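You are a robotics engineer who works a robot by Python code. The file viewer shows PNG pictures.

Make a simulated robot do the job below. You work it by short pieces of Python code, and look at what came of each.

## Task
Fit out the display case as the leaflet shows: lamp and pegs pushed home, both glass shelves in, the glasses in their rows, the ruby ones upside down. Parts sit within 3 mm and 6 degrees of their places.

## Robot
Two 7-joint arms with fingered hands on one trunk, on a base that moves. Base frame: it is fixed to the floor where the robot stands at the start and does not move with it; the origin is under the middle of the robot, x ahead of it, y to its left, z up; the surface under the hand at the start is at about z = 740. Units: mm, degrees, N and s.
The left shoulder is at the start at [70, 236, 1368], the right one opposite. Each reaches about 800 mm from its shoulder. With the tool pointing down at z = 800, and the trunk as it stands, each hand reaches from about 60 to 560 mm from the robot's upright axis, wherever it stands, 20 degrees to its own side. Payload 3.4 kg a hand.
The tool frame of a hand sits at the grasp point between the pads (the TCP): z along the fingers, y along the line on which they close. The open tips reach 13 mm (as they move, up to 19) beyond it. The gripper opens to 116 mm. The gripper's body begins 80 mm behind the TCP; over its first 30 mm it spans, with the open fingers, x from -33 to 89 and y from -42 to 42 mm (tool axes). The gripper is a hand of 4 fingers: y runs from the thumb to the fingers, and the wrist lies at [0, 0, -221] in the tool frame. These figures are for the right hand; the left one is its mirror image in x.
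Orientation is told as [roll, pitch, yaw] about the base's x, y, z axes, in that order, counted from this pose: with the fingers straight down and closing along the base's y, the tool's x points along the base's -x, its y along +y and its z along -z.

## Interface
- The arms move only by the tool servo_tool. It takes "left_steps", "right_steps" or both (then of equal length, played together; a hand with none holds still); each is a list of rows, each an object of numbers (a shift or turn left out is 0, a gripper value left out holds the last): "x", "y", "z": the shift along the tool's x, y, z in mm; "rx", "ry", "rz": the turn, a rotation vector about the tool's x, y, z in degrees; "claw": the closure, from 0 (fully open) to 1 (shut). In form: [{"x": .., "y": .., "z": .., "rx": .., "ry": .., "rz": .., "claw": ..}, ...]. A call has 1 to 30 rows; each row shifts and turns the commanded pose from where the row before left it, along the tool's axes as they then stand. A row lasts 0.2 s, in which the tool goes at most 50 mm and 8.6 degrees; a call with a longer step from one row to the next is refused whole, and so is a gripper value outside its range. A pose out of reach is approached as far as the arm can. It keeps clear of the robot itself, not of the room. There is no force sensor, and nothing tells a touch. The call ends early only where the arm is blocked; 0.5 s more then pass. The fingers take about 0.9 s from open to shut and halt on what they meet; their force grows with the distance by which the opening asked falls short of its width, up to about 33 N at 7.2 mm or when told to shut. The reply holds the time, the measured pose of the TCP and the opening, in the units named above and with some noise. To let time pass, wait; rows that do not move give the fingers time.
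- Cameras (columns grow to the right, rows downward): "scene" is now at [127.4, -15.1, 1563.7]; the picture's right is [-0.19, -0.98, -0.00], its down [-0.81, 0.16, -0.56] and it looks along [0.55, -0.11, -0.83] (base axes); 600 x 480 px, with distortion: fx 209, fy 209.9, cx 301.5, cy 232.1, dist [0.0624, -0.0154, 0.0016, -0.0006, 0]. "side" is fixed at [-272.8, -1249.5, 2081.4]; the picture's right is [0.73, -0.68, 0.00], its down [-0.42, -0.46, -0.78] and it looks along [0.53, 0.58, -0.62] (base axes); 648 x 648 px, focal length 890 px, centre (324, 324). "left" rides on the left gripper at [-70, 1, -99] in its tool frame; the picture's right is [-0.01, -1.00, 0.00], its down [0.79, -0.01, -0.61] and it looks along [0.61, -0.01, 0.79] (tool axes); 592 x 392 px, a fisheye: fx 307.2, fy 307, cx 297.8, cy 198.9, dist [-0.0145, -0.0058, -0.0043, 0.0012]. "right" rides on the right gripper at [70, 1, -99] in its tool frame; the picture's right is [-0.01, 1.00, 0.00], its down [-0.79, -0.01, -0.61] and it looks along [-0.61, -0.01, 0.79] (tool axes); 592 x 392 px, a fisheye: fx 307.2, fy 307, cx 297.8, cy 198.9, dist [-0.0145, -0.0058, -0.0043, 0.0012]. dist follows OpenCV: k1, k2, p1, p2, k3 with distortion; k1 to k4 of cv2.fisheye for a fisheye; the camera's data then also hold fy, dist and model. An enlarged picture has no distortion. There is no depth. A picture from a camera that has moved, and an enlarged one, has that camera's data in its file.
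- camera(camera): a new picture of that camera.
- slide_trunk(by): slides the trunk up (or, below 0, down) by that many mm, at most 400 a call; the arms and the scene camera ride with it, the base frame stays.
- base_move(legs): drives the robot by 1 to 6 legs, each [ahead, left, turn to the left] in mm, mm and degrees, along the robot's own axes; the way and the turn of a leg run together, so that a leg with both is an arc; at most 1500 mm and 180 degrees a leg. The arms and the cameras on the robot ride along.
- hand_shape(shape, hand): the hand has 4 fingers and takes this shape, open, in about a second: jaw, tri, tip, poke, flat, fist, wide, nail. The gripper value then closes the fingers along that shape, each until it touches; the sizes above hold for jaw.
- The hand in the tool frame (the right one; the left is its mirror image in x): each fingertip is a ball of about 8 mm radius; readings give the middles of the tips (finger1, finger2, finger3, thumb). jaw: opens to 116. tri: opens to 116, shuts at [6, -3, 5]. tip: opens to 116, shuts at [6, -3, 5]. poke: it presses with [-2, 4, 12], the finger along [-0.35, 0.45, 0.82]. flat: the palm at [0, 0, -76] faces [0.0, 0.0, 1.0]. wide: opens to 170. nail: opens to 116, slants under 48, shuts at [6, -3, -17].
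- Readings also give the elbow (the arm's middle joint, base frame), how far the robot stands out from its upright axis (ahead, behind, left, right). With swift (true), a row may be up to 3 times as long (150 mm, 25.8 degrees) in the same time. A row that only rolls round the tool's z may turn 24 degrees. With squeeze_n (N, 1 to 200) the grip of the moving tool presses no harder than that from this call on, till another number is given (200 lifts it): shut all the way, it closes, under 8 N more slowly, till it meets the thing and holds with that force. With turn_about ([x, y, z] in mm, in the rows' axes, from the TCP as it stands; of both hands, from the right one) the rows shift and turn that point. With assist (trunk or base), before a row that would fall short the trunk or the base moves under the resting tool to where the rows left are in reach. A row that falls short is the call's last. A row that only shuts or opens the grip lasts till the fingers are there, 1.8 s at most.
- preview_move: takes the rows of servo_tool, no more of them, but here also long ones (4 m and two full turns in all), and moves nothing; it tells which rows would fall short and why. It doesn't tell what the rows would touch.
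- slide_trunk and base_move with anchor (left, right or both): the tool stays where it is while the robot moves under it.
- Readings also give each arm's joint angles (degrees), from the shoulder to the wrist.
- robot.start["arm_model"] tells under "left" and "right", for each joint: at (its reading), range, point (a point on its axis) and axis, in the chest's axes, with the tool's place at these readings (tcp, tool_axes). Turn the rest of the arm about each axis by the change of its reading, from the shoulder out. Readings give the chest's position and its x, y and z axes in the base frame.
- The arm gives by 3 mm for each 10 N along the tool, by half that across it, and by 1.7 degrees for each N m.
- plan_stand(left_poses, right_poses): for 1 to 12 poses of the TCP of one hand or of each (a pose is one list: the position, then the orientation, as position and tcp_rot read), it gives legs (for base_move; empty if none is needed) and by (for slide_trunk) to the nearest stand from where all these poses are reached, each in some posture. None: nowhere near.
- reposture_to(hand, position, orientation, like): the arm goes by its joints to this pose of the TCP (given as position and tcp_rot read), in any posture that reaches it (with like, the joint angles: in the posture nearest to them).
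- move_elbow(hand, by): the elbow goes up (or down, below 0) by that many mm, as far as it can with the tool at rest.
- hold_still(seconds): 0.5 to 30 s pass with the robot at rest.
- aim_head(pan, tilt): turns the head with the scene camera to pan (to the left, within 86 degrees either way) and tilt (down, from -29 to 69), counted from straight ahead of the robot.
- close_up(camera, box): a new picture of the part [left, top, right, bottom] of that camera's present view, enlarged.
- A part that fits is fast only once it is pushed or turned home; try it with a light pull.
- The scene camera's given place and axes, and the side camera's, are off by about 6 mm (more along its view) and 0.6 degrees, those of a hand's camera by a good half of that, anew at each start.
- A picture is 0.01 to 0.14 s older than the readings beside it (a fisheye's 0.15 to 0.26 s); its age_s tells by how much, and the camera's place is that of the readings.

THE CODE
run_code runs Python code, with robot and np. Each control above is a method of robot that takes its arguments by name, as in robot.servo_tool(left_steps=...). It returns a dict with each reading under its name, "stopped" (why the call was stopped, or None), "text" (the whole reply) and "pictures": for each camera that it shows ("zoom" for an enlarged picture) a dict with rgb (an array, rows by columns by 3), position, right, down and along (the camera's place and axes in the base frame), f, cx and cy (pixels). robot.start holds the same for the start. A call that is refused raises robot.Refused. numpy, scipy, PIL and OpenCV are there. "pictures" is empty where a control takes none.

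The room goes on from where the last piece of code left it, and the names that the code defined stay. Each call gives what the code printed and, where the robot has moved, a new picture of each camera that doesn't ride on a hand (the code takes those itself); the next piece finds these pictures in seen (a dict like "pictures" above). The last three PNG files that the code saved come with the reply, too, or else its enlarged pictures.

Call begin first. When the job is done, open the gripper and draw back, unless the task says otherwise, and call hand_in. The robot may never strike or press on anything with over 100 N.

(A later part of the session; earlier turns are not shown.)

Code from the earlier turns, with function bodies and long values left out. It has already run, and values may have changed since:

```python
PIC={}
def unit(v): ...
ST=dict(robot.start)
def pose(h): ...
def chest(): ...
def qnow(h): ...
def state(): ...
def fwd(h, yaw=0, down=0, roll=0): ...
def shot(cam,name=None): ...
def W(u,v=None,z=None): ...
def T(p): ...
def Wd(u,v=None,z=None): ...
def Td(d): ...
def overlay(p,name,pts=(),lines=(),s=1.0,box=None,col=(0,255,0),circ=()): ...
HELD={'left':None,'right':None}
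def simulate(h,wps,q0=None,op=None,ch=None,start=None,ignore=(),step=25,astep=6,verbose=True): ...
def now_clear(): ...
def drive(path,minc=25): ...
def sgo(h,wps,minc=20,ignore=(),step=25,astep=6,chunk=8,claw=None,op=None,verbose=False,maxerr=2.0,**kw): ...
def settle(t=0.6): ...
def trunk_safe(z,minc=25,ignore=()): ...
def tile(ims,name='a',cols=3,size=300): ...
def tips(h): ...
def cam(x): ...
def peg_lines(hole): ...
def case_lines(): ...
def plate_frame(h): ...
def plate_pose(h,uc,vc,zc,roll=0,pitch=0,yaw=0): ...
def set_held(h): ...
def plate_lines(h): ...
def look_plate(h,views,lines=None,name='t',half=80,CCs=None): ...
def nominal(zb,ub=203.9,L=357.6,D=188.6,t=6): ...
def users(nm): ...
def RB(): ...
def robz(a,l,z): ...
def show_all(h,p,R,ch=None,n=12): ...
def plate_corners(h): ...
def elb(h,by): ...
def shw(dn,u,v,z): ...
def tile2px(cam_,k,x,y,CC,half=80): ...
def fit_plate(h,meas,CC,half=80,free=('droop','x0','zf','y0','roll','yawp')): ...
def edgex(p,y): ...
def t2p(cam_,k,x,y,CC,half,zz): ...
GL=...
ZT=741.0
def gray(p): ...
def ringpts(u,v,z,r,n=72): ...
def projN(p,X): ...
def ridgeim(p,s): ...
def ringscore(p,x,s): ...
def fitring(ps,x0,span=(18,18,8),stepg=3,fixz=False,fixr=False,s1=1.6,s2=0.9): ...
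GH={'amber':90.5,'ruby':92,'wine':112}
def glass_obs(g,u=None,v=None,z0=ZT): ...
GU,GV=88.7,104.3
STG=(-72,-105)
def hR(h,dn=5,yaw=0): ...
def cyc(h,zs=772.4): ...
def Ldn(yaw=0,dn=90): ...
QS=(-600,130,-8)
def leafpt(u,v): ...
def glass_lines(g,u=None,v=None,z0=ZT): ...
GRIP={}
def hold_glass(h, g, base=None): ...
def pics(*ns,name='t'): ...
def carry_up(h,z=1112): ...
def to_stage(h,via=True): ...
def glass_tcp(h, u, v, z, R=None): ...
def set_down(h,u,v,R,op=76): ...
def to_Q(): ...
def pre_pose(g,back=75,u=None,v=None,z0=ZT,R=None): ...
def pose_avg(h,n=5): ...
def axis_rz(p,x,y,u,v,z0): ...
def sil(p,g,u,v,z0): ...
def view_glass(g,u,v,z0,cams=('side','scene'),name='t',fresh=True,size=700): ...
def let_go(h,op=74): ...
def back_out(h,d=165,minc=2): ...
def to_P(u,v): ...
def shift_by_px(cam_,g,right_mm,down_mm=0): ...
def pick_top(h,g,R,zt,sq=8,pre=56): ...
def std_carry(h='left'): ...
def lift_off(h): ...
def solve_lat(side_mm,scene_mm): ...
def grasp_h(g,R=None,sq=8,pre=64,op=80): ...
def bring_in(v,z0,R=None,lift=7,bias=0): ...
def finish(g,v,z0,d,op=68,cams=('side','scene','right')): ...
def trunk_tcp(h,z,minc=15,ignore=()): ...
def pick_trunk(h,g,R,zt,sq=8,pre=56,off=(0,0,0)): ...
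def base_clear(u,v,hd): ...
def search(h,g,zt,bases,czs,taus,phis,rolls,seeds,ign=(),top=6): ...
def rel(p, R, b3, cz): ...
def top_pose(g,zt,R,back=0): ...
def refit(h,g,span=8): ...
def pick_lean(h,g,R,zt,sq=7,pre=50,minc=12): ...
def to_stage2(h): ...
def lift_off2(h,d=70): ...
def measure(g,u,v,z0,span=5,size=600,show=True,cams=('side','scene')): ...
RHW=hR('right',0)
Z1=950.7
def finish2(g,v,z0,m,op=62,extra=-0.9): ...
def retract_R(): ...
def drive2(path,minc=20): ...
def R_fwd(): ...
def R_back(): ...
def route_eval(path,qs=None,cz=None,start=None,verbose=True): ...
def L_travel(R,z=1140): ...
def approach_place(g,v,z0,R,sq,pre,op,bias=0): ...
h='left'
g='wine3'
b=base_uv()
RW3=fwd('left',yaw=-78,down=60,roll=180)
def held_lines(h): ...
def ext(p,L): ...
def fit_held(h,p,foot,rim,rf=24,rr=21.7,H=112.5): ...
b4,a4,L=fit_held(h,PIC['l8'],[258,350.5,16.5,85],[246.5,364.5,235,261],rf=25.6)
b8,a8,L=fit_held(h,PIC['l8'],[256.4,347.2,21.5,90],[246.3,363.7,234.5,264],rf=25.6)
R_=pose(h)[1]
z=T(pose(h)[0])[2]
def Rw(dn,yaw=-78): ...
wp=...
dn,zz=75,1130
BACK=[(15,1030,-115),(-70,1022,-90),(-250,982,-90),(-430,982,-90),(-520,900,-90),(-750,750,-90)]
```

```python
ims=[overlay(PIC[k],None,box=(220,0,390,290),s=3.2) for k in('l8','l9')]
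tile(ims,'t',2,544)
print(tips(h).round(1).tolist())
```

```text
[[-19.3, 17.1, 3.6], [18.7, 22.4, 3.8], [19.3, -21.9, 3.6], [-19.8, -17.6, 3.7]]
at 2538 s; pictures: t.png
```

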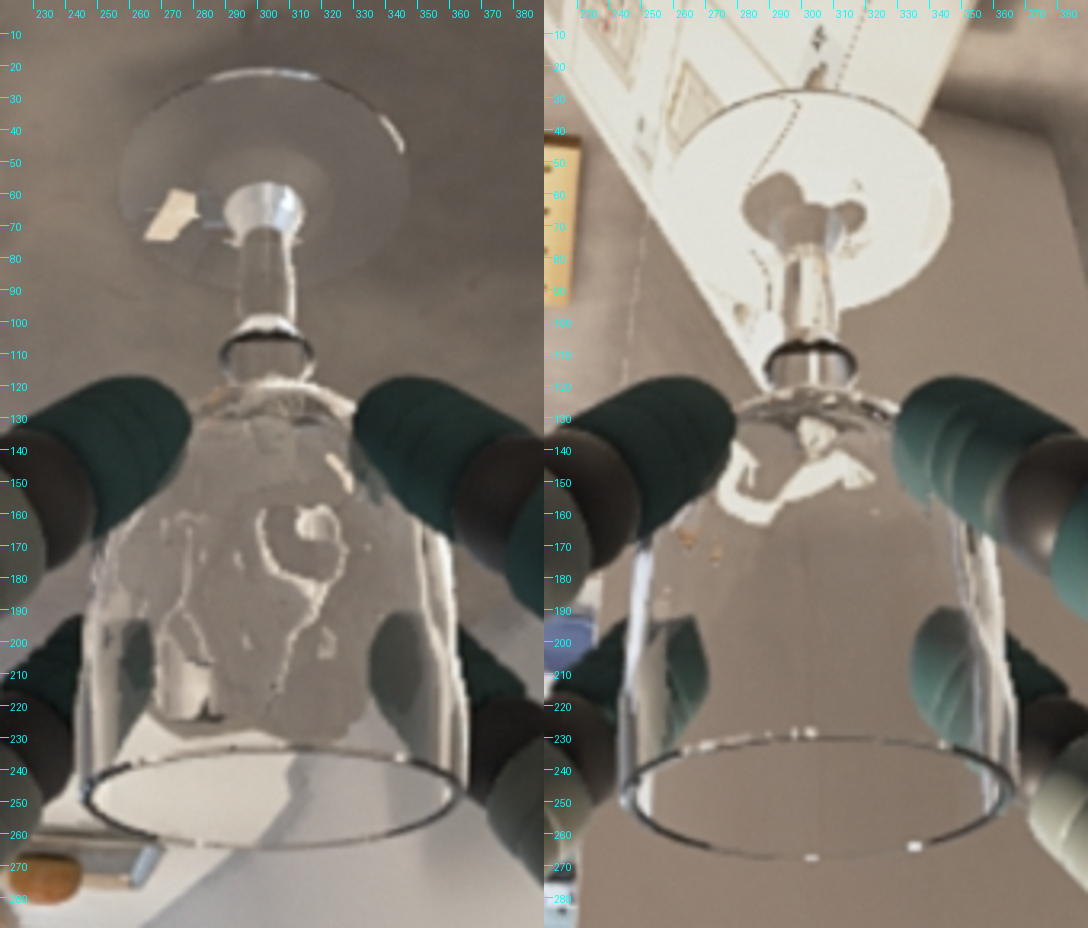

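```python
np.set_printoptions(precision=3,suppress=True)
G0=dict(GRIP[h]); 
def refit_held(p,foot,rim):
    b9,a9,L=fit_held(h,p,foot,rim,rf=25.6)
    print('vs standing fit: db',b9-b4,'tilt',np.degrees(np.arccos(a4@a9)))
    return b9,a9
b9,a9=refit_held(PIC['l9'],[256,346.5,27,97],[244.5,365.5,230,268])
np.set_printoptions(precision=1,suppress=True)
drive2([(110,1025,-135),(15,1030,-115),(-70,1022,-90)],minc=20)
settle(0.5); shot(h,'l10'); print(ST[h+'_opening']); now_clear()
```

```text
shift [ 1.5 -6.4  1.1] axis [-0.012  0.114  0.993] res [ 0.9 -0.9 -0.2 -0.7  0.7 -0.7 -0.5  1.5]
vs standing fit: db [6.445 1.427 1.865] tilt 5.280777417858148
base None [ 108.  1022.8 -134.8]
base None [  16.3 1030.9 -115. ]
base None [ -71.7 1022.6  -90. ]
25.3
left wall2/elbow 66, wall/tip 77, handle/dist 120
right
at 2547 s; pictures: scene, side, l10.png
```

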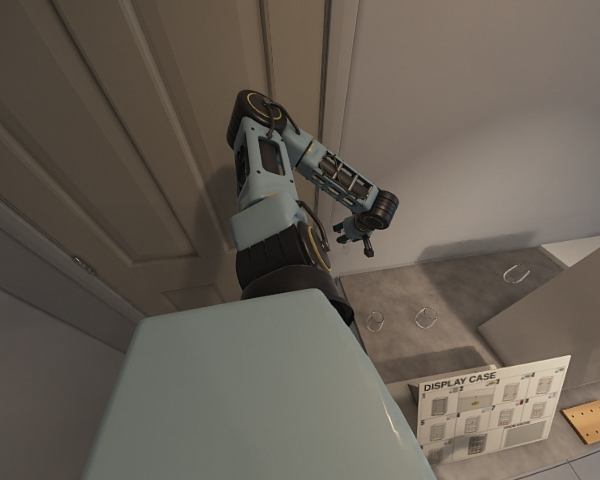

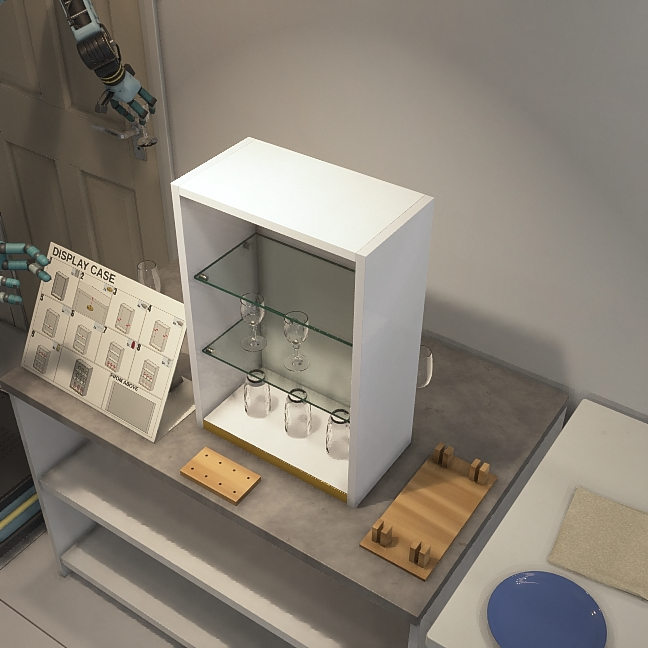

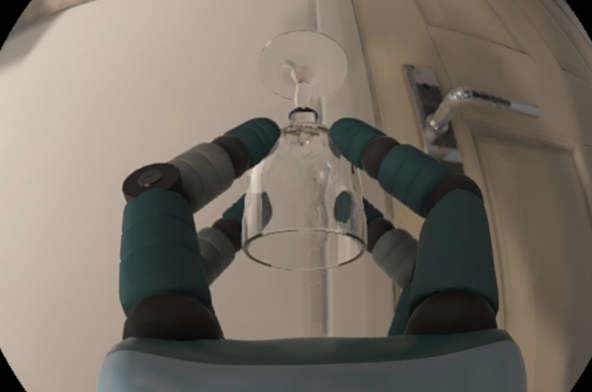

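```python
drive2([(-250,982,-90),(-430,982,-90),(-520,900,-90)],minc=20)
settle(0.5); shot(h,'l11'); print(ST[h+'_opening'],tips(h).round(1).tolist()); now_clear()
ims=[overlay(PIC[k],None,box=(220,0,390,290),s=3.2) for k in('l10','l11')]
tile(ims,'t',2,544)
```

```text
base None [-250.9  981.6  -89.9]
base None [-428.9  984.9  -90.2]
base None [-521.2  900.3  -89.9]
25.3 [[-19.3, 17.1, 3.6], [18.7, 22.4, 3.8], [19.3, -21.9, 3.6], [-19.8, -17.6, 3.7]]
left leaf/HELD 72, leafstand/HELD 167
right
at 2555 s; pictures: scene, side, l11.png, t.png
```

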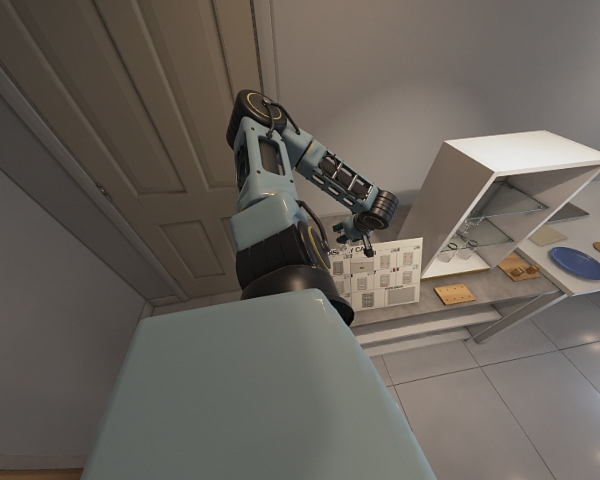

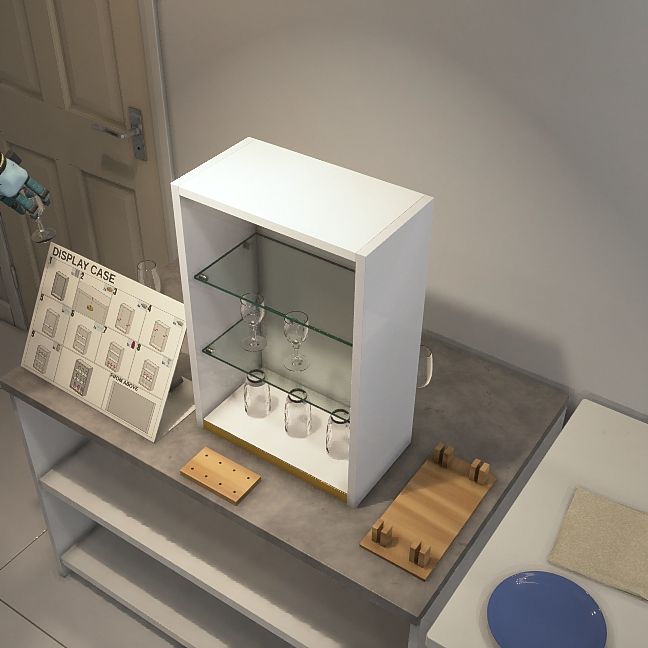

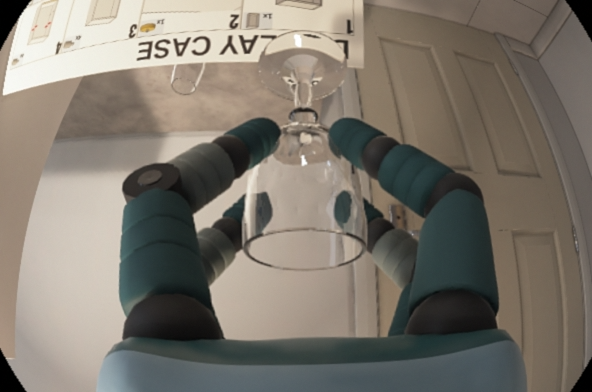

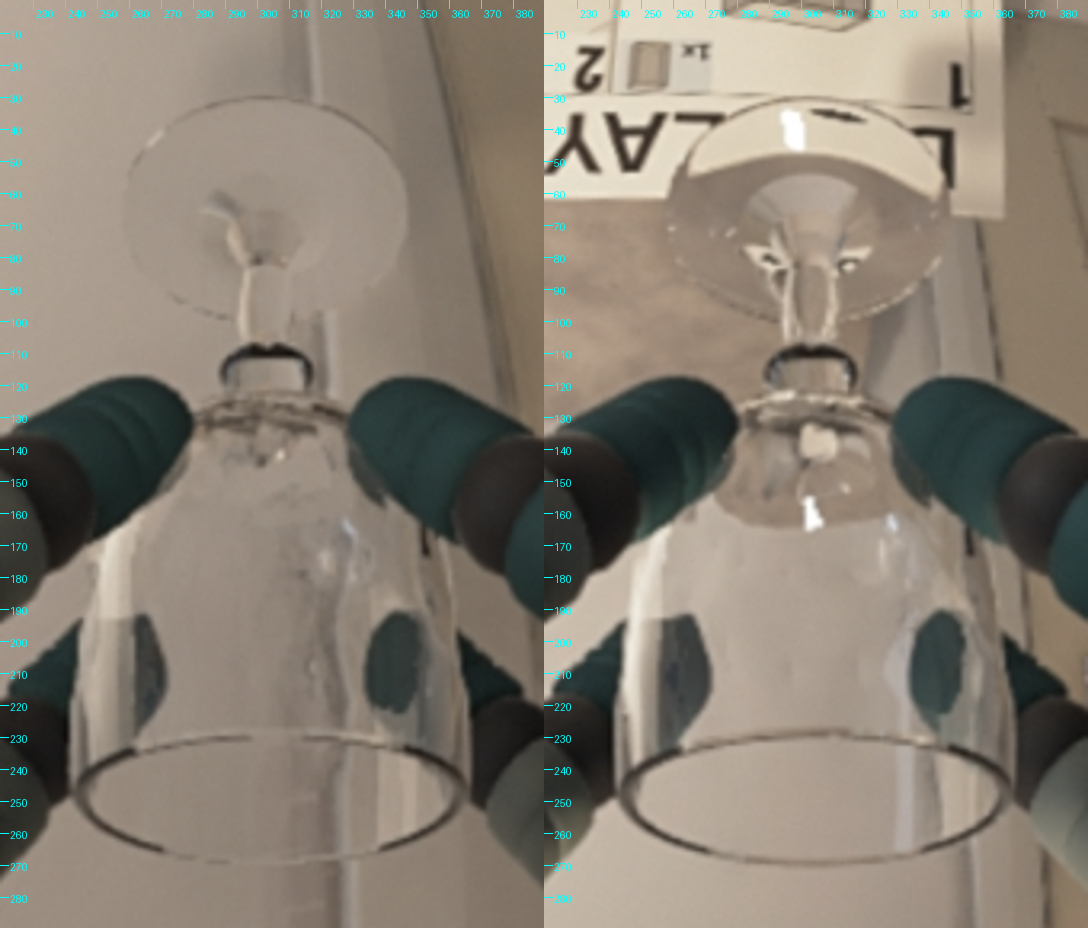

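```python
b11,a11=refit_held(PIC['l11'],[258,347,30,100],[243,366,229.5,269.5])
GRIP[h]['b']=G0['b']+(b11-b8); GRIP[h]['ax']=unit(G0['ax']+(a11-a8)); print(GRIP[h], np.degrees(np.arcsin(GRIP[h]['ax'][0])))
drive2([(-750,750,-90)],minc=20); R_back()
tilt=np.degrees(np.arcsin(GRIP[h]['ax'][0]))
RS=fwd(h,yaw=0,down=90-tilt,roll=180); print(Td(RS@GRIP[h]['ax']))
r1=simulate(h,[(robz(181,654,1130),RS)],step=15)
```

```text
shift [ 8.8  0.6 -0.1] axis [-0.1 -0.   1. ] res [ 0.4 -0.4 -0.5 -0.5  1.2 -1.2 -0.8  1.8]
vs standing fit: db [7.8 1.3 4. ] tilt 6.630336439448076
{'g': 'wine3', 'b': array([-32.6,   0. ,  77.5]), 'ax': array([ 0.4,  0. , -0.9])} 23.27863966493347
base None [-752.6  750.5  -90.1]
right at [-928.1  291.3 1164. ] err [-1.3 -0.7 -1.5] [-0.2 -0.1 -0. ] op 61.1 elb [-1206.   672.  1263.] q [ -3.  58. -48. 131. 123.  51.   6.] | 
[ 0. -0.  1.]
  sim [ -99.1  567.8 1130. ] ikerr 0.0 dq 4 [ 27. 129. -79. 115.  75. -37.  10.] elb [-282.  745. 1562.] |
at 2560 s; pictures: scene, side
```

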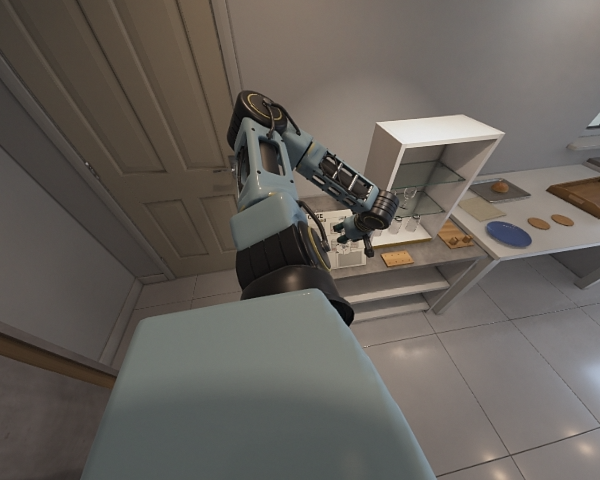

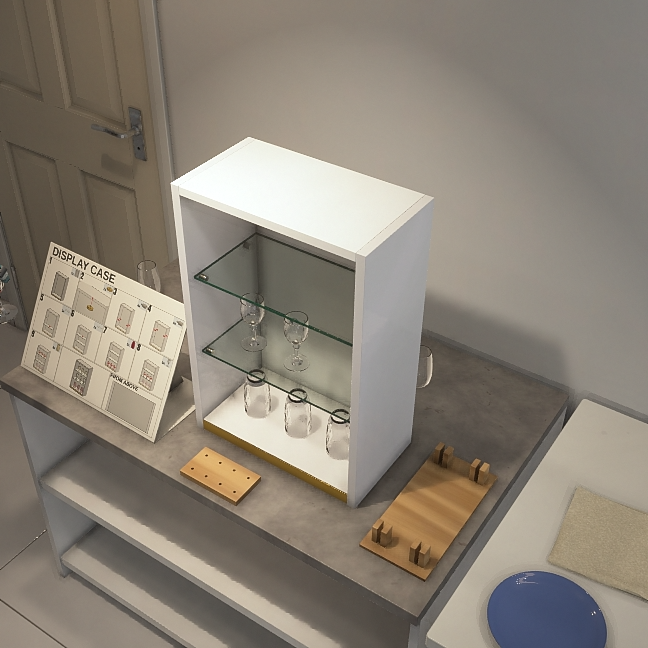

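```python
sgo(h,[(robz(181,654,1125),RS)],minc=25,step=15,astep=4)
to_stage(h)
settle(0.5); shot(h,'l12'); now_clear(); print(ST[h+'_opening'],qnow(h))
ims=[overlay(PIC[k],None,box=(220,0,390,290),s=3.2) for k in('l11','l12')]
tile(ims,'t',2,544)
```

```text
left at [ -99.   568.6 1124.5] err [ 0.1  0.8 -0.5] [-0.1  0.3 -0.1] op 25.3 elb [-281.  740. 1563.] q [ 26. 128. -80. 115.  75. -35.  10.] | 
base path: shelf2/ltip 73, caseR/ldist 75, pegRfu/ltip 93, caseT/lbox 94, caseL/ltip 124, shelf1/lHELD 126
base None [-800.8  751.1  -90.1]
base None [-809.6   78.5  -90.3]
base None [-736.3   71.4  -90.5]
left shelf2/tip 70, caseR/dist 70, pegRfu/tip 88, caseT/box 92
right 
25.4 [ 26.1 128.4 -80.  114.7  75.  -35.   10.1]
at 2572 s; pictures: scene, side, l12.png, t.png
```

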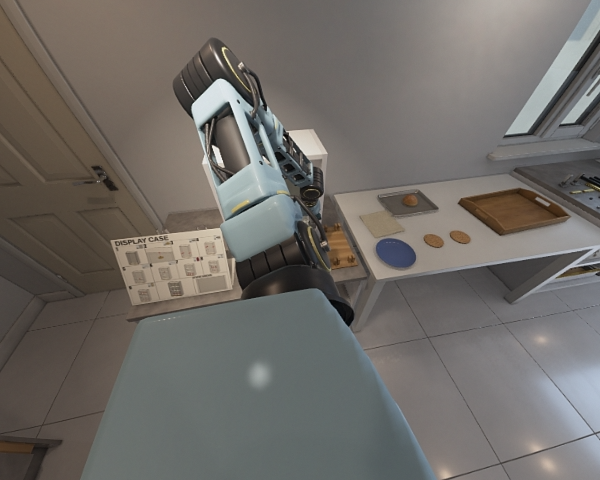

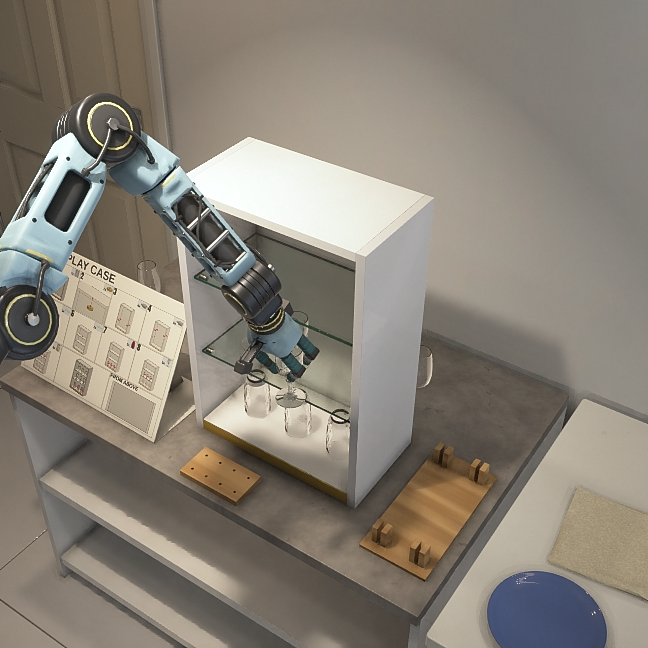

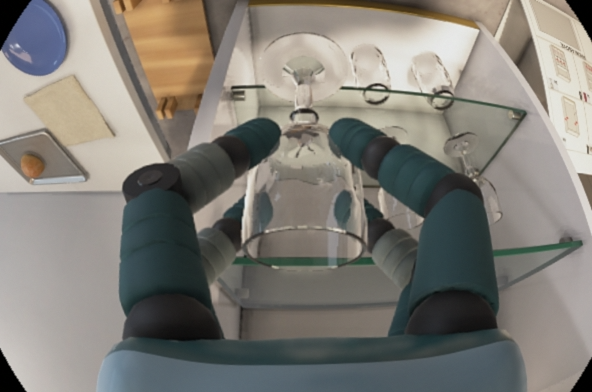

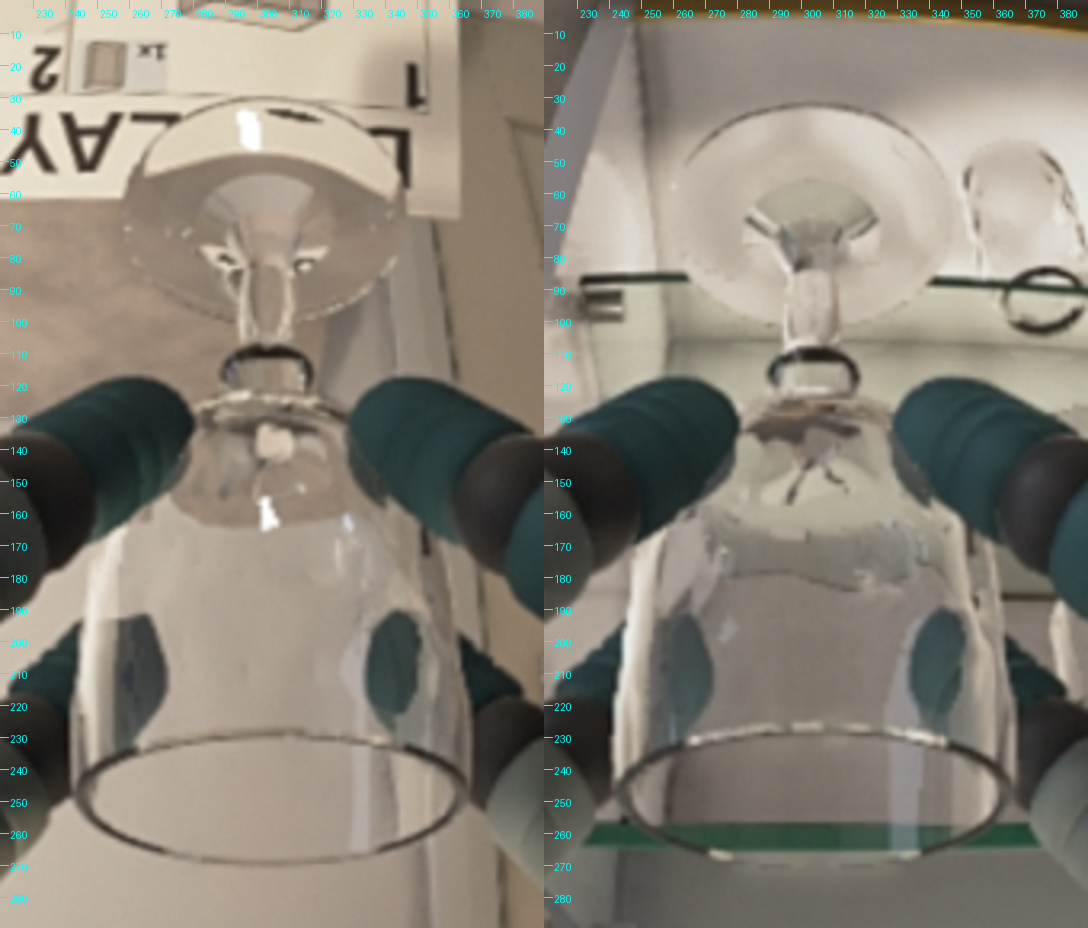

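```python
b12,a12=refit_held(PIC['l12'],[258.5,348,31.5,102],[242,366,228,270.3])
GRIP[h]['b']=G0['b']+(b12-b8); GRIP[h]['ax']=unit(G0['ax']+(a12-a8))
P_,R_=pose(h); zb=T(P_+R_@GRIP[h]['b'])[2]
trunk_safe(chest()[0][2]-(zb-ZT-40),minc=15)
sgo(h,[glass_tcp(h,*STG,ZT+12,RS)],minc=8,step=10); settle(0.5)
P_,R_=pose(h); b=T(P_+R_@GRIP[h]['b']); print(b)
view_glass(g,*b,cams=('side',),size=800)
```

```text
shift [4.5 0.7 1.1] axis [-0. -0.  1.] res [ 0.7 -0.7 -0.5 -0.6  1.1 -1.1 -0.8  1.9]
vs standing fit: db [9.2 0.7 2.9] tilt 7.9070426027098994
trunk: table/lHELD 36, shelf2/ltip 70, shelf1/ltip 70, caseF/lHELD 70
chest z 1168.9
  sim [ -71.8 -104.6  835.5] ikerr 0.0 dq 3 [ 26. 123. -83. 109.  73. -32.  11.] elb [-251.   58. 1282.] | table/HELD 8, caseF/HELD 57, caseR/knuckle 62, shelf1/box 72
Traceback (most recent call last):
  File "code374", line 5, in <module>
    sgo(h,[glass_tcp(h,*STG,ZT+12,RS)],minc=8,step=10); settle(0.5)
    ~~~^^^^^^^^^^^^^^^^^^^^^^^^^^^^^^^^^^^^^^^^^^^^^^^
RuntimeError: refused: ikerr 0.0 clear table/HELD 8, caseF/HELD 57, caseR/knuckle 62, shelf1/box 72
at 2576 s; pictures: scene, side
```

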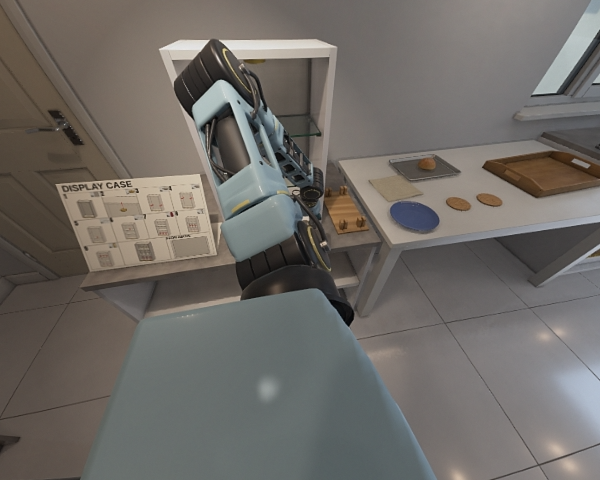

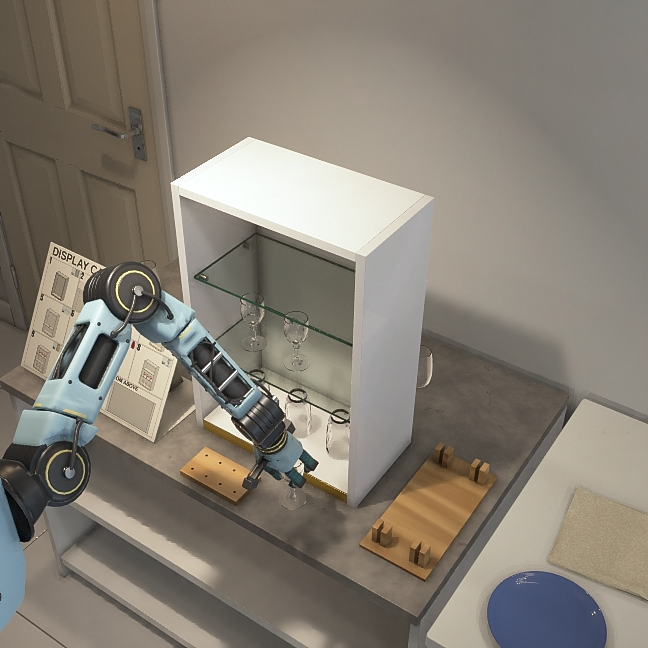

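```python
def reheld(h):
    G=GRIP[h]; g=G['g']; bt=G['b']; ax=G['ax']; H=GH[g[:-1]]; r={'amber':28,'ruby':27.5,'wine':25}[g[:-1]]
    e1=unit(np.cross(ax,[0.3,0.5,0.8])); e2_=np.cross(ax,e1)
    pts=[bt+ax*z+(r-3)*(np.cos(a)*e1+np.sin(a)*e2_) for z in np.linspace(3,H-3,5) for a in np.linspace(0,2*np.pi,16,endpoint=False)]
    HELD[h]=(np.array(pts),np.full(len(pts),3.0))
reheld(h)
sgo(h,[glass_tcp(h,*STG,ZT+12,RS)],minc=8,step=10); settle(0.5)
P_,R_=pose(h); b=T(P_+R_@GRIP[h]['b']); print(b)
shot(h,'l13')
view_glass(g,*b,cams=('side',),size=800,name='t0')
ims=[overlay(PIC[k],None,box=(220,0,390,290),s=3.2) for k in('l12','l13')]
tile(ims,'t',2,544)
```

```text
left at [ -72.  -103.4  835.9] err [-0.3  1.2  0.4] [ 0.3 -0.5 -0.2] op 25.4 elb [-256.   55. 1284.] q [ 26. 123. -83. 110.  72. -32.  12.] | table/HELD 11, caseF/HELD 47
[ -71.7 -103.3  753.1]
side px/mm in tile 6.4 right is (u,v) [ 0.6 -0.8]
at 2577 s; pictures: scene, side, l13.png, t0.png, t.png
```

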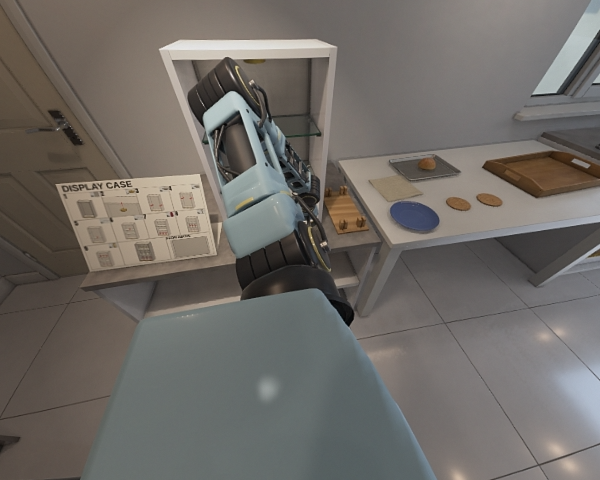

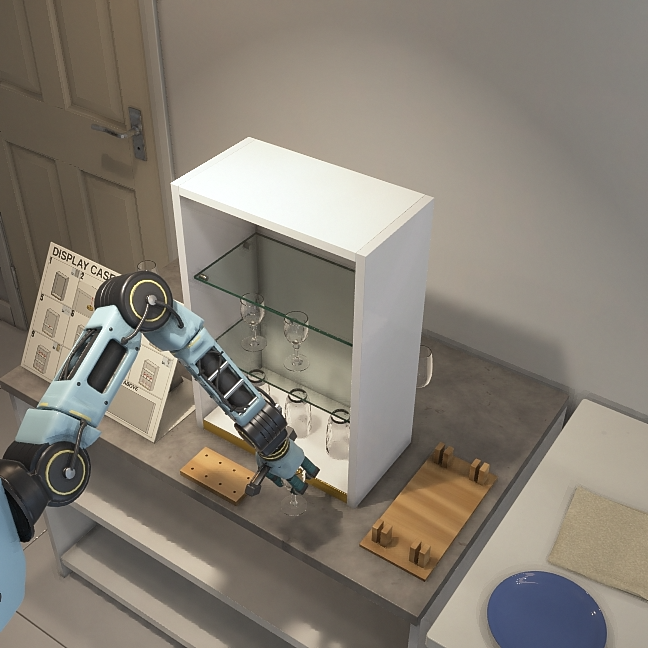

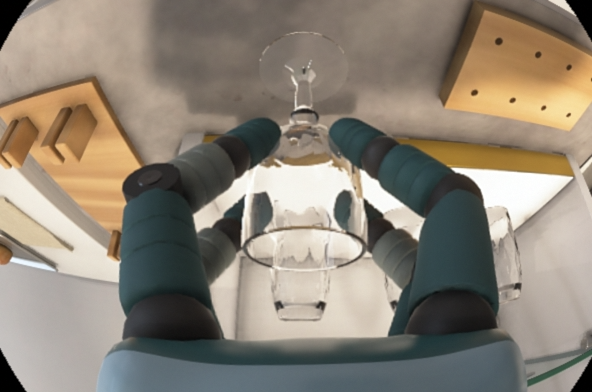

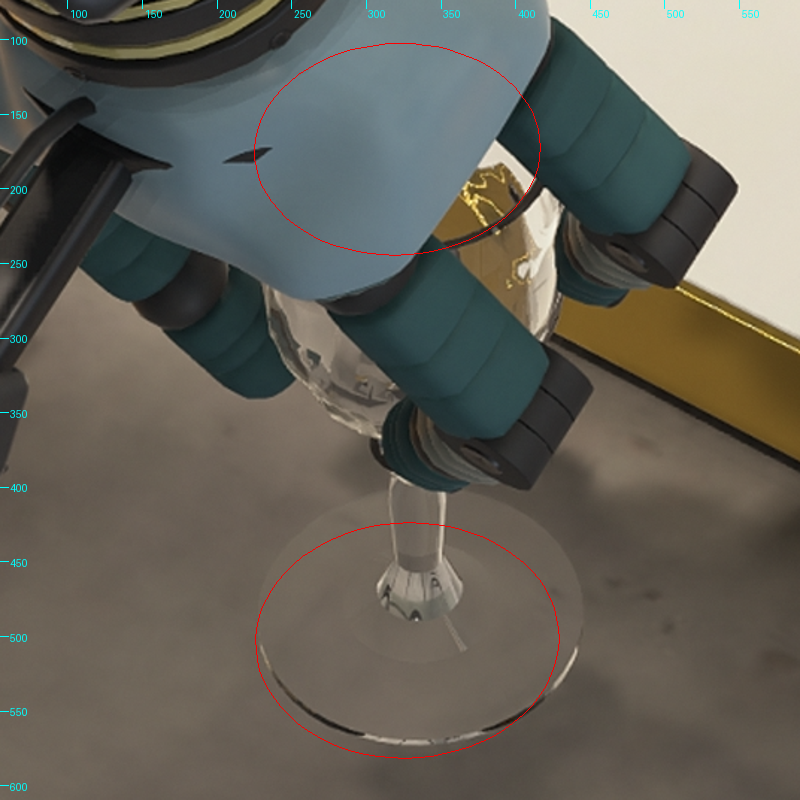

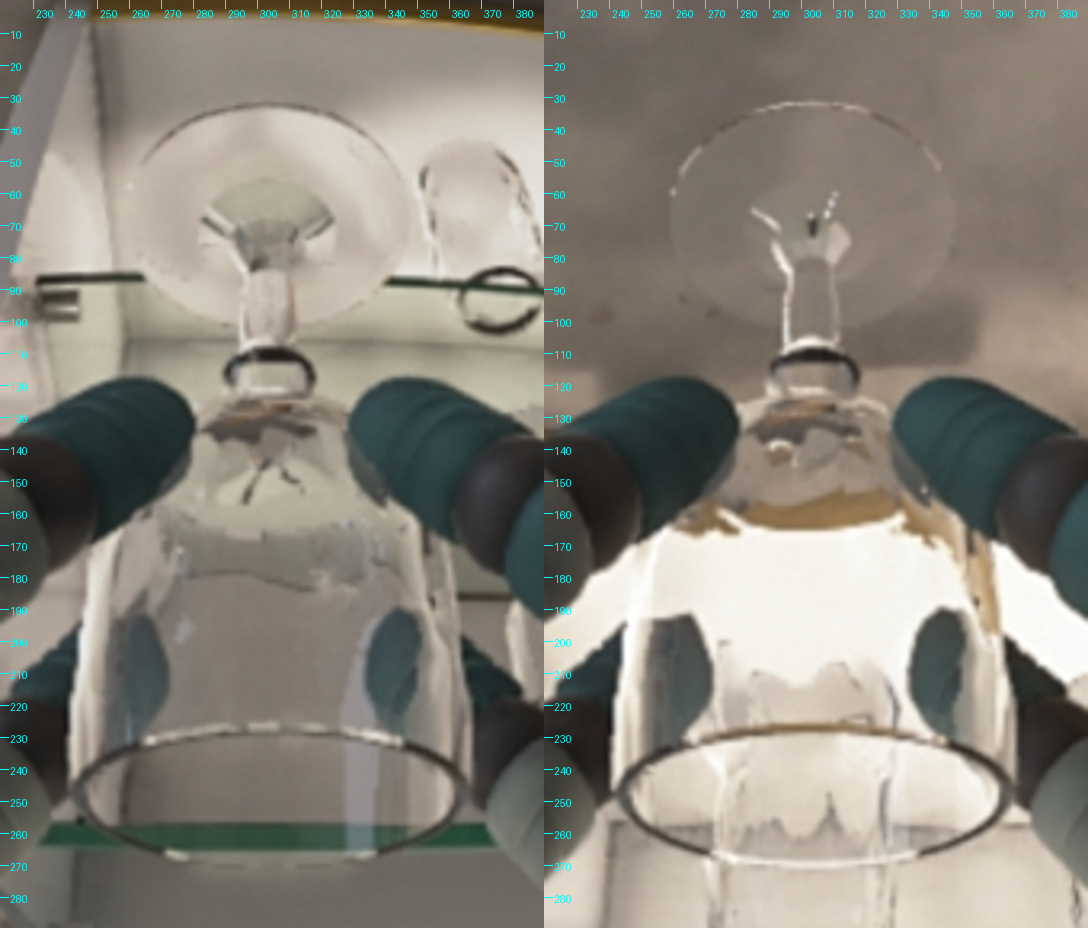

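```python
R_=pose(h)[1]
GRIP[h]['b']=GRIP[h]['b']+R_.T@Wd([3,0,0.8]); GRIP[h]['ax']=unit(GRIP[h]['ax']+R_.T@Wd([-0.022,0,0])); reheld(h)
set_down(h,*STG,RS,op=72)
pics('d0','d1',name='t0')
```

```text
left at [ -72.5 -105.1  835.4] err [ 0.4 -0.5  0.6] [-0.4 -0.1  0.4] op 25.4 elb [-256.   55. 1284.] q [ 26. 123. -83. 109.  77. -31.   8.] | table/HELD 11, caseF/HELD 46
left at [ -74.3 -104.7  822.8] err [-1.3 -0.1  0.7] [ 0.2  0.1 -0.2] op 25.4 elb [-247.   49. 1276.] q [ 25. 121. -84. 108.  75. -30.   9.] | table/HELD -1, caseF/HELD 48
base [ -74.1 -105.1  740.7]
at 2583 s; pictures: scene, side, d0.png, d1.png, t0.png
```

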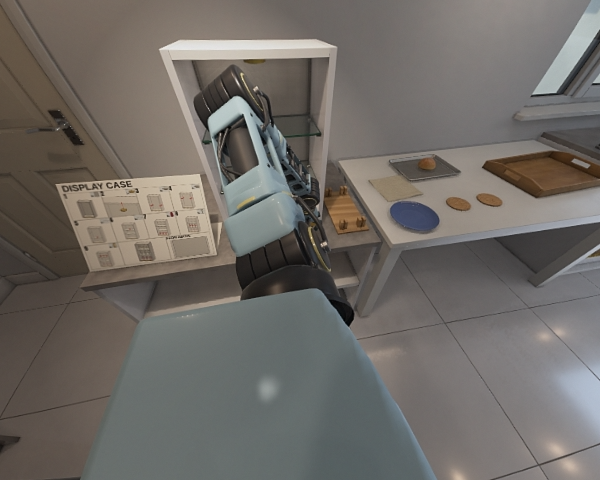

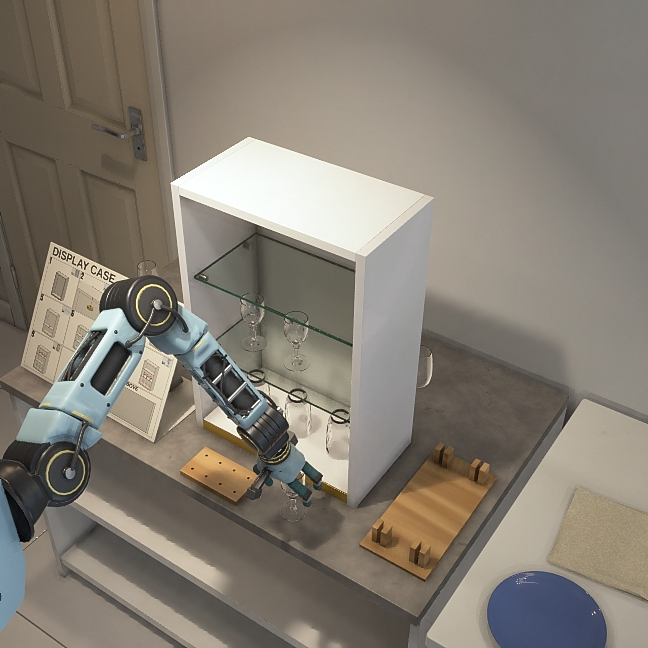

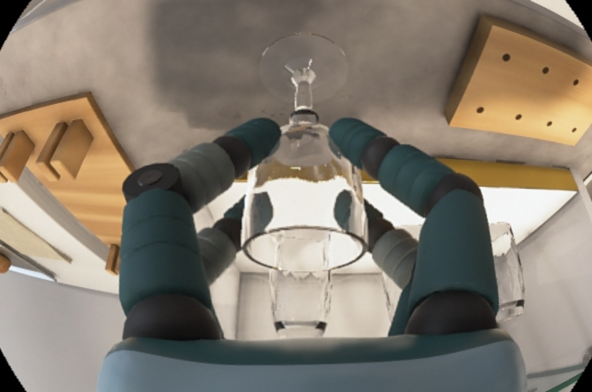

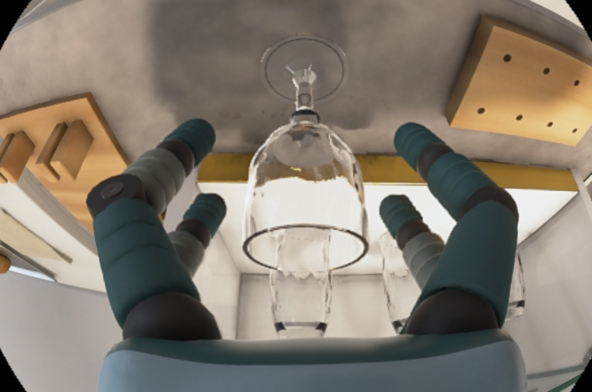

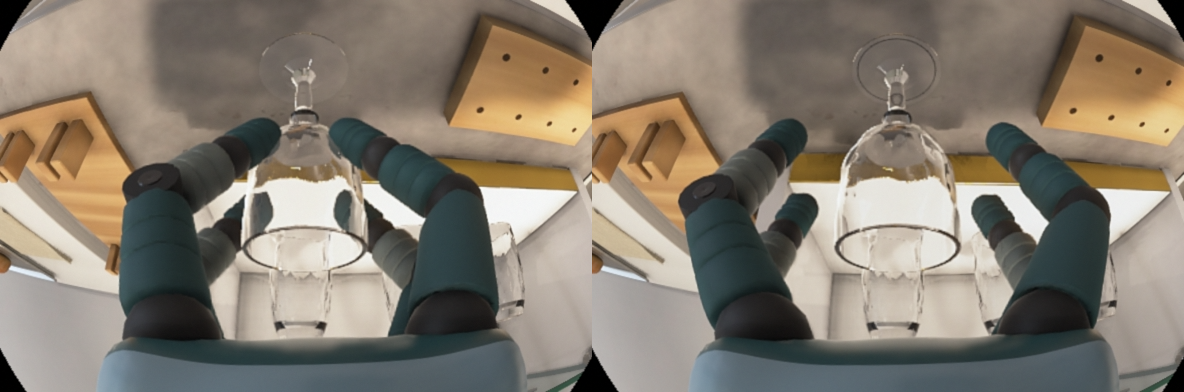

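```python
lift_off2(h)
to_Q(); drive([QS]); trunk_safe(1105)
m=measure(g,*GL[g],ZT); state()
```

```text
left at [ -98.6 -105.3  906.5] err [ 0.2 -1.2 -0.3] [0. 0. 0.] op 71.6 elb [-292.   84. 1334.] q [ 28. 137. -77. 119.  87. -37.   0.] | wine3/tip 44
base path: wine3/ltip 43, caseR/ltip 78, shelf1/ldist 95, pegRfl/ltip 105, rack/ltip 127, shelf2/lbox 136
base None [-899.1   75.7  -90. ]
base None [-901.7  169.6   -7.9]
base None [-619.2  132.2   -8.1]
base path: wine3/rtip 71, table/rtip 138, pegboard/rtip 144, rack/rtip 148
base None [-604.4  130.4   -7.8]
trunk: wine3/rtip 64, table/rtip 76
chest z 1104.7
side px/mm in tile 4.9 right is (u,v) [ 0.6 -0.8]
scene px/mm in tile 4.9 right is (u,v) [-0.3 -0.9]
rim centre [ -72.8 -104.7] base z 740.9 [0.272, 0.268]
side px/mm in tile 4.9 right is (u,v) [ 0.6 -0.8]
scene px/mm in tile 4.9 right is (u,v) [-0.3 -0.9]
t 2599.2; robot x, y, heading [-100.4, -276.1, 4.8]; chest position [-100.3, -277.3, 1104.7]; trunk travel left (down, up) [-612.0, 328.0]; stands out [484.0, 263.0, 665.0, 526.0]; head pan, tilt [-12.1, 41.9]; 
left [24.1, 370.3, 844.0] [0.5, 20.5, -85.2] 71.6 jaw elbow [-144.7, 161.6, 1269.4] [27.6, 136.9, -77.1, 119.3, 87.6, -37.0, -0.6]
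right [372.2, -416.0, 839.9] [-0.3, 83.0, -167.6] 61.1 jaw elbow [18.6, -724.4, 938.4] [-3.4, 57.3, -48.0, 130.5, 123.2, 51.1, 6.1]
at 2599 s; pictures: scene, side, d2.png, t0.png, t.png
```

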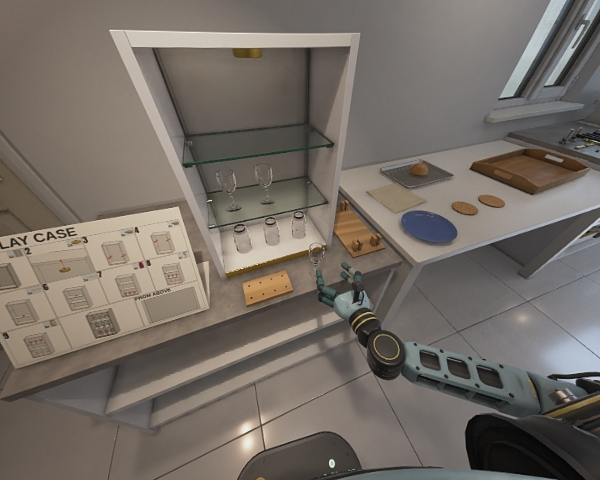

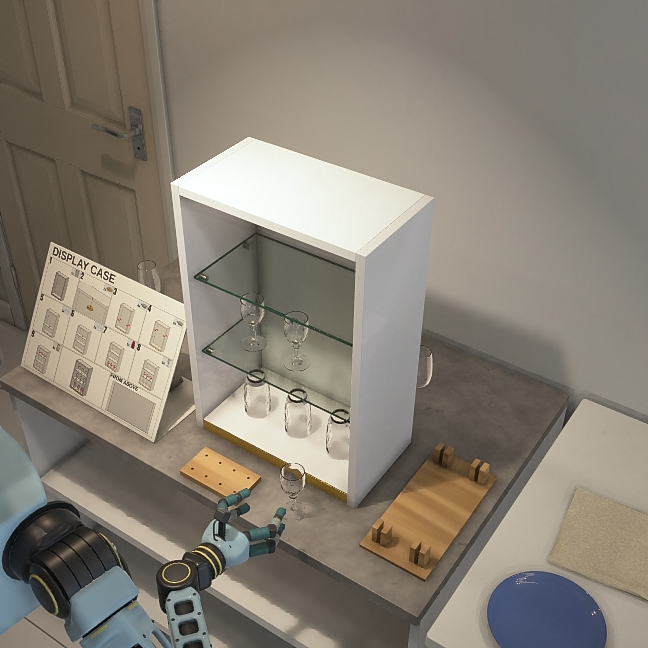

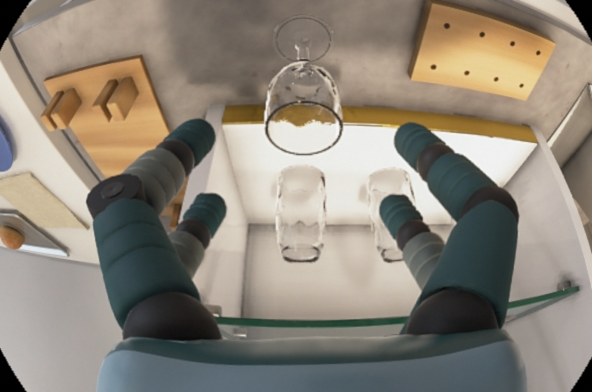

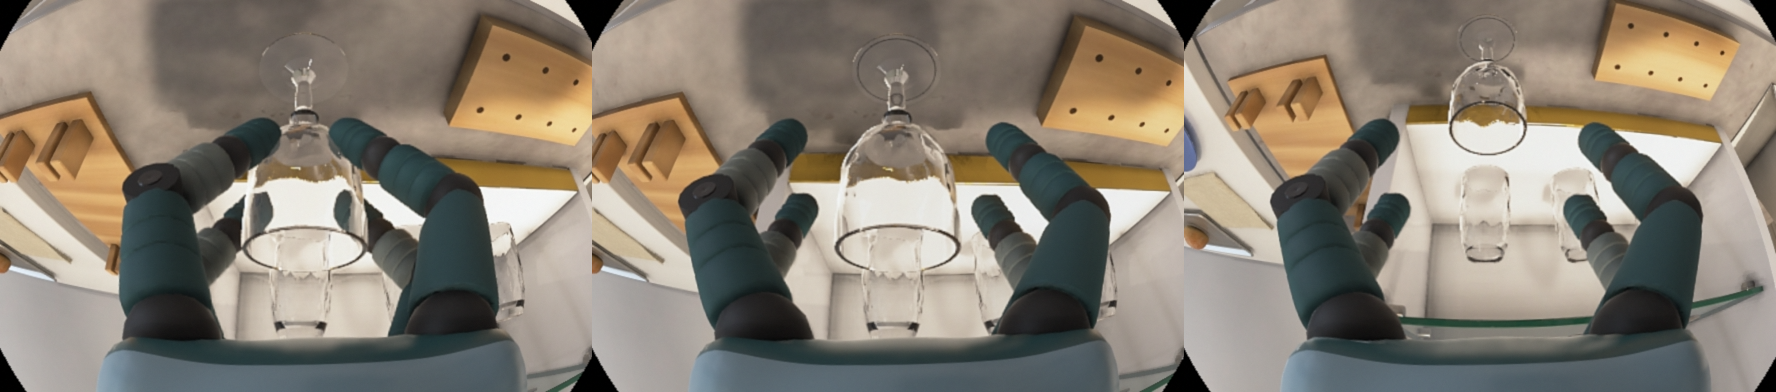

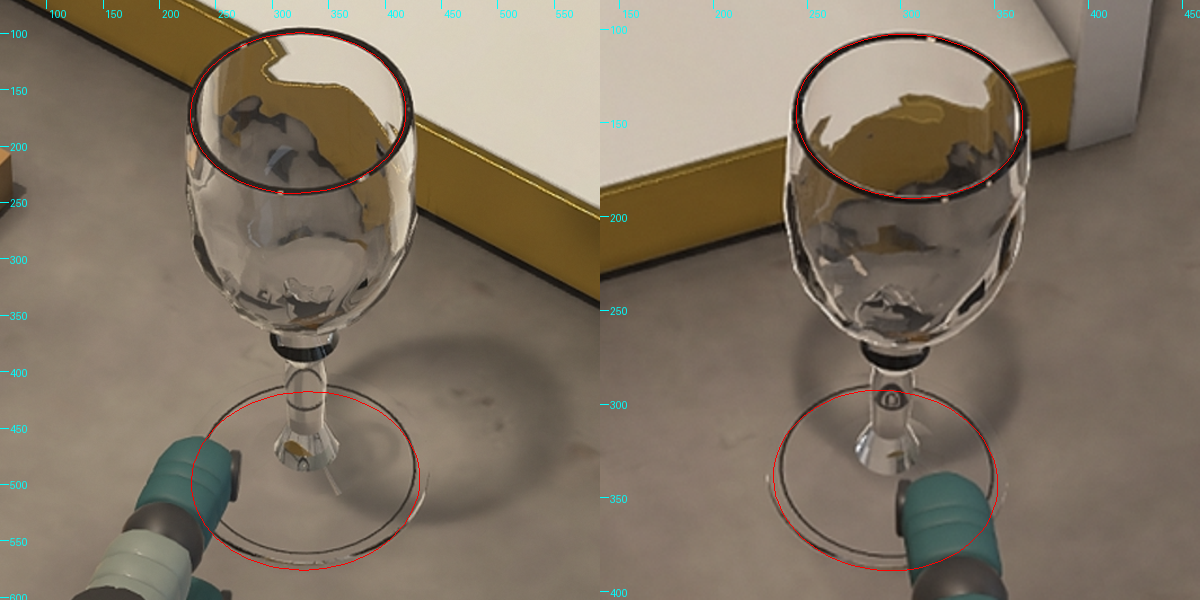

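```python
GL[g]=[float(m[0]),float(m[1])]; glass_obs(g); h='right'
grasp_h(g,R=RHW,sq=7,pre=56,op=74)
b=bring_in(-GV,Z1,R=RHW,lift=8,bias=5)
pics('r2','r3','r4',name='t0'); m=measure(g,*b,size=600)
```

```text
right at [-145.1 -104.3  826.2] err [1.2 0.4 1.2] [ 0.  -0.   0.1] op 72.4 elb [-579. -306.  909.] q [ -1.  49. -49. 119. 109.  48.  16.] | wine3/tip 46, table/dist 57
right at [ -76.5 -104.9  824.9] err [-0.2 -0.1 -0.1] [ 0.  -0.1  0.1] op 72.4 elb [-538. -282.  890.] q [  9.  41. -48. 107. 114.  41.  13.] | table/box 41, pegboard/knuckle 55
[ -76.1 -103.7  824.5] [[19.1, 27.0, 3.7], [-18.7, 23.0, 3.2], [-19.3, -23.0, 3.4], [17.6, -26.8, 4.7]] 37.5
{'g': 'wine3', 'b': array([-83.5,   0.5,   3.3]), 'ax': array([ 1., -0.,  0.])}
right at [ -76.3 -103.5  838.3] err [-0.2  0.2 -0.2] [0.1 0.  0.1] op 37.5 elb [-535. -285.  892.] q [ 10.  42. -48. 110. 118.  41.   9.] | table/HELD 13, caseF/HELD 48
right at [ -77.  -103.2  868. ] err [-0.9  1.   0.1] [-0.  0. -0.] op 37.5 elb [-532. -297.  901.] q [ 11.  44. -47. 115. 125.  42.   3.] | table/HELD 42, caseF/HELD 51
trunk: table/rHELD 42, caseF/rHELD 51, shelf1/rHELD 64, pegboard/rHELD 79
chest z 1282.8
right at [  84.3 -103.4 1042.1] err [-1.1  0.3 -0.1] [ 0.  -0.1 -0. ] op 36.9 elb [-414. -221. 1078.] q [ 34.  22. -47.  75. 123.  26.   6.] | shelf1/HELD 8, caseR/knuckle 16, shelf2/cam 20
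model base [  87.8 -103.9  958.3]
side px/mm in tile 4.6 right is (u,v) [ 0.6 -0.8]
scene px/mm in tile 4.6 right is (u,v) [-0.3 -0.9]
rim centre [  87.1 -103.7] base z 956.9 [0.142, 0.152]
side px/mm in tile 4.6 right is (u,v) [ 0.6 -0.8]
scene px/mm in tile 4.6 right is (u,v) [-0.3 -0.9]
at 2617 s; pictures: scene, side, r4.png, t0.png, t.png
```

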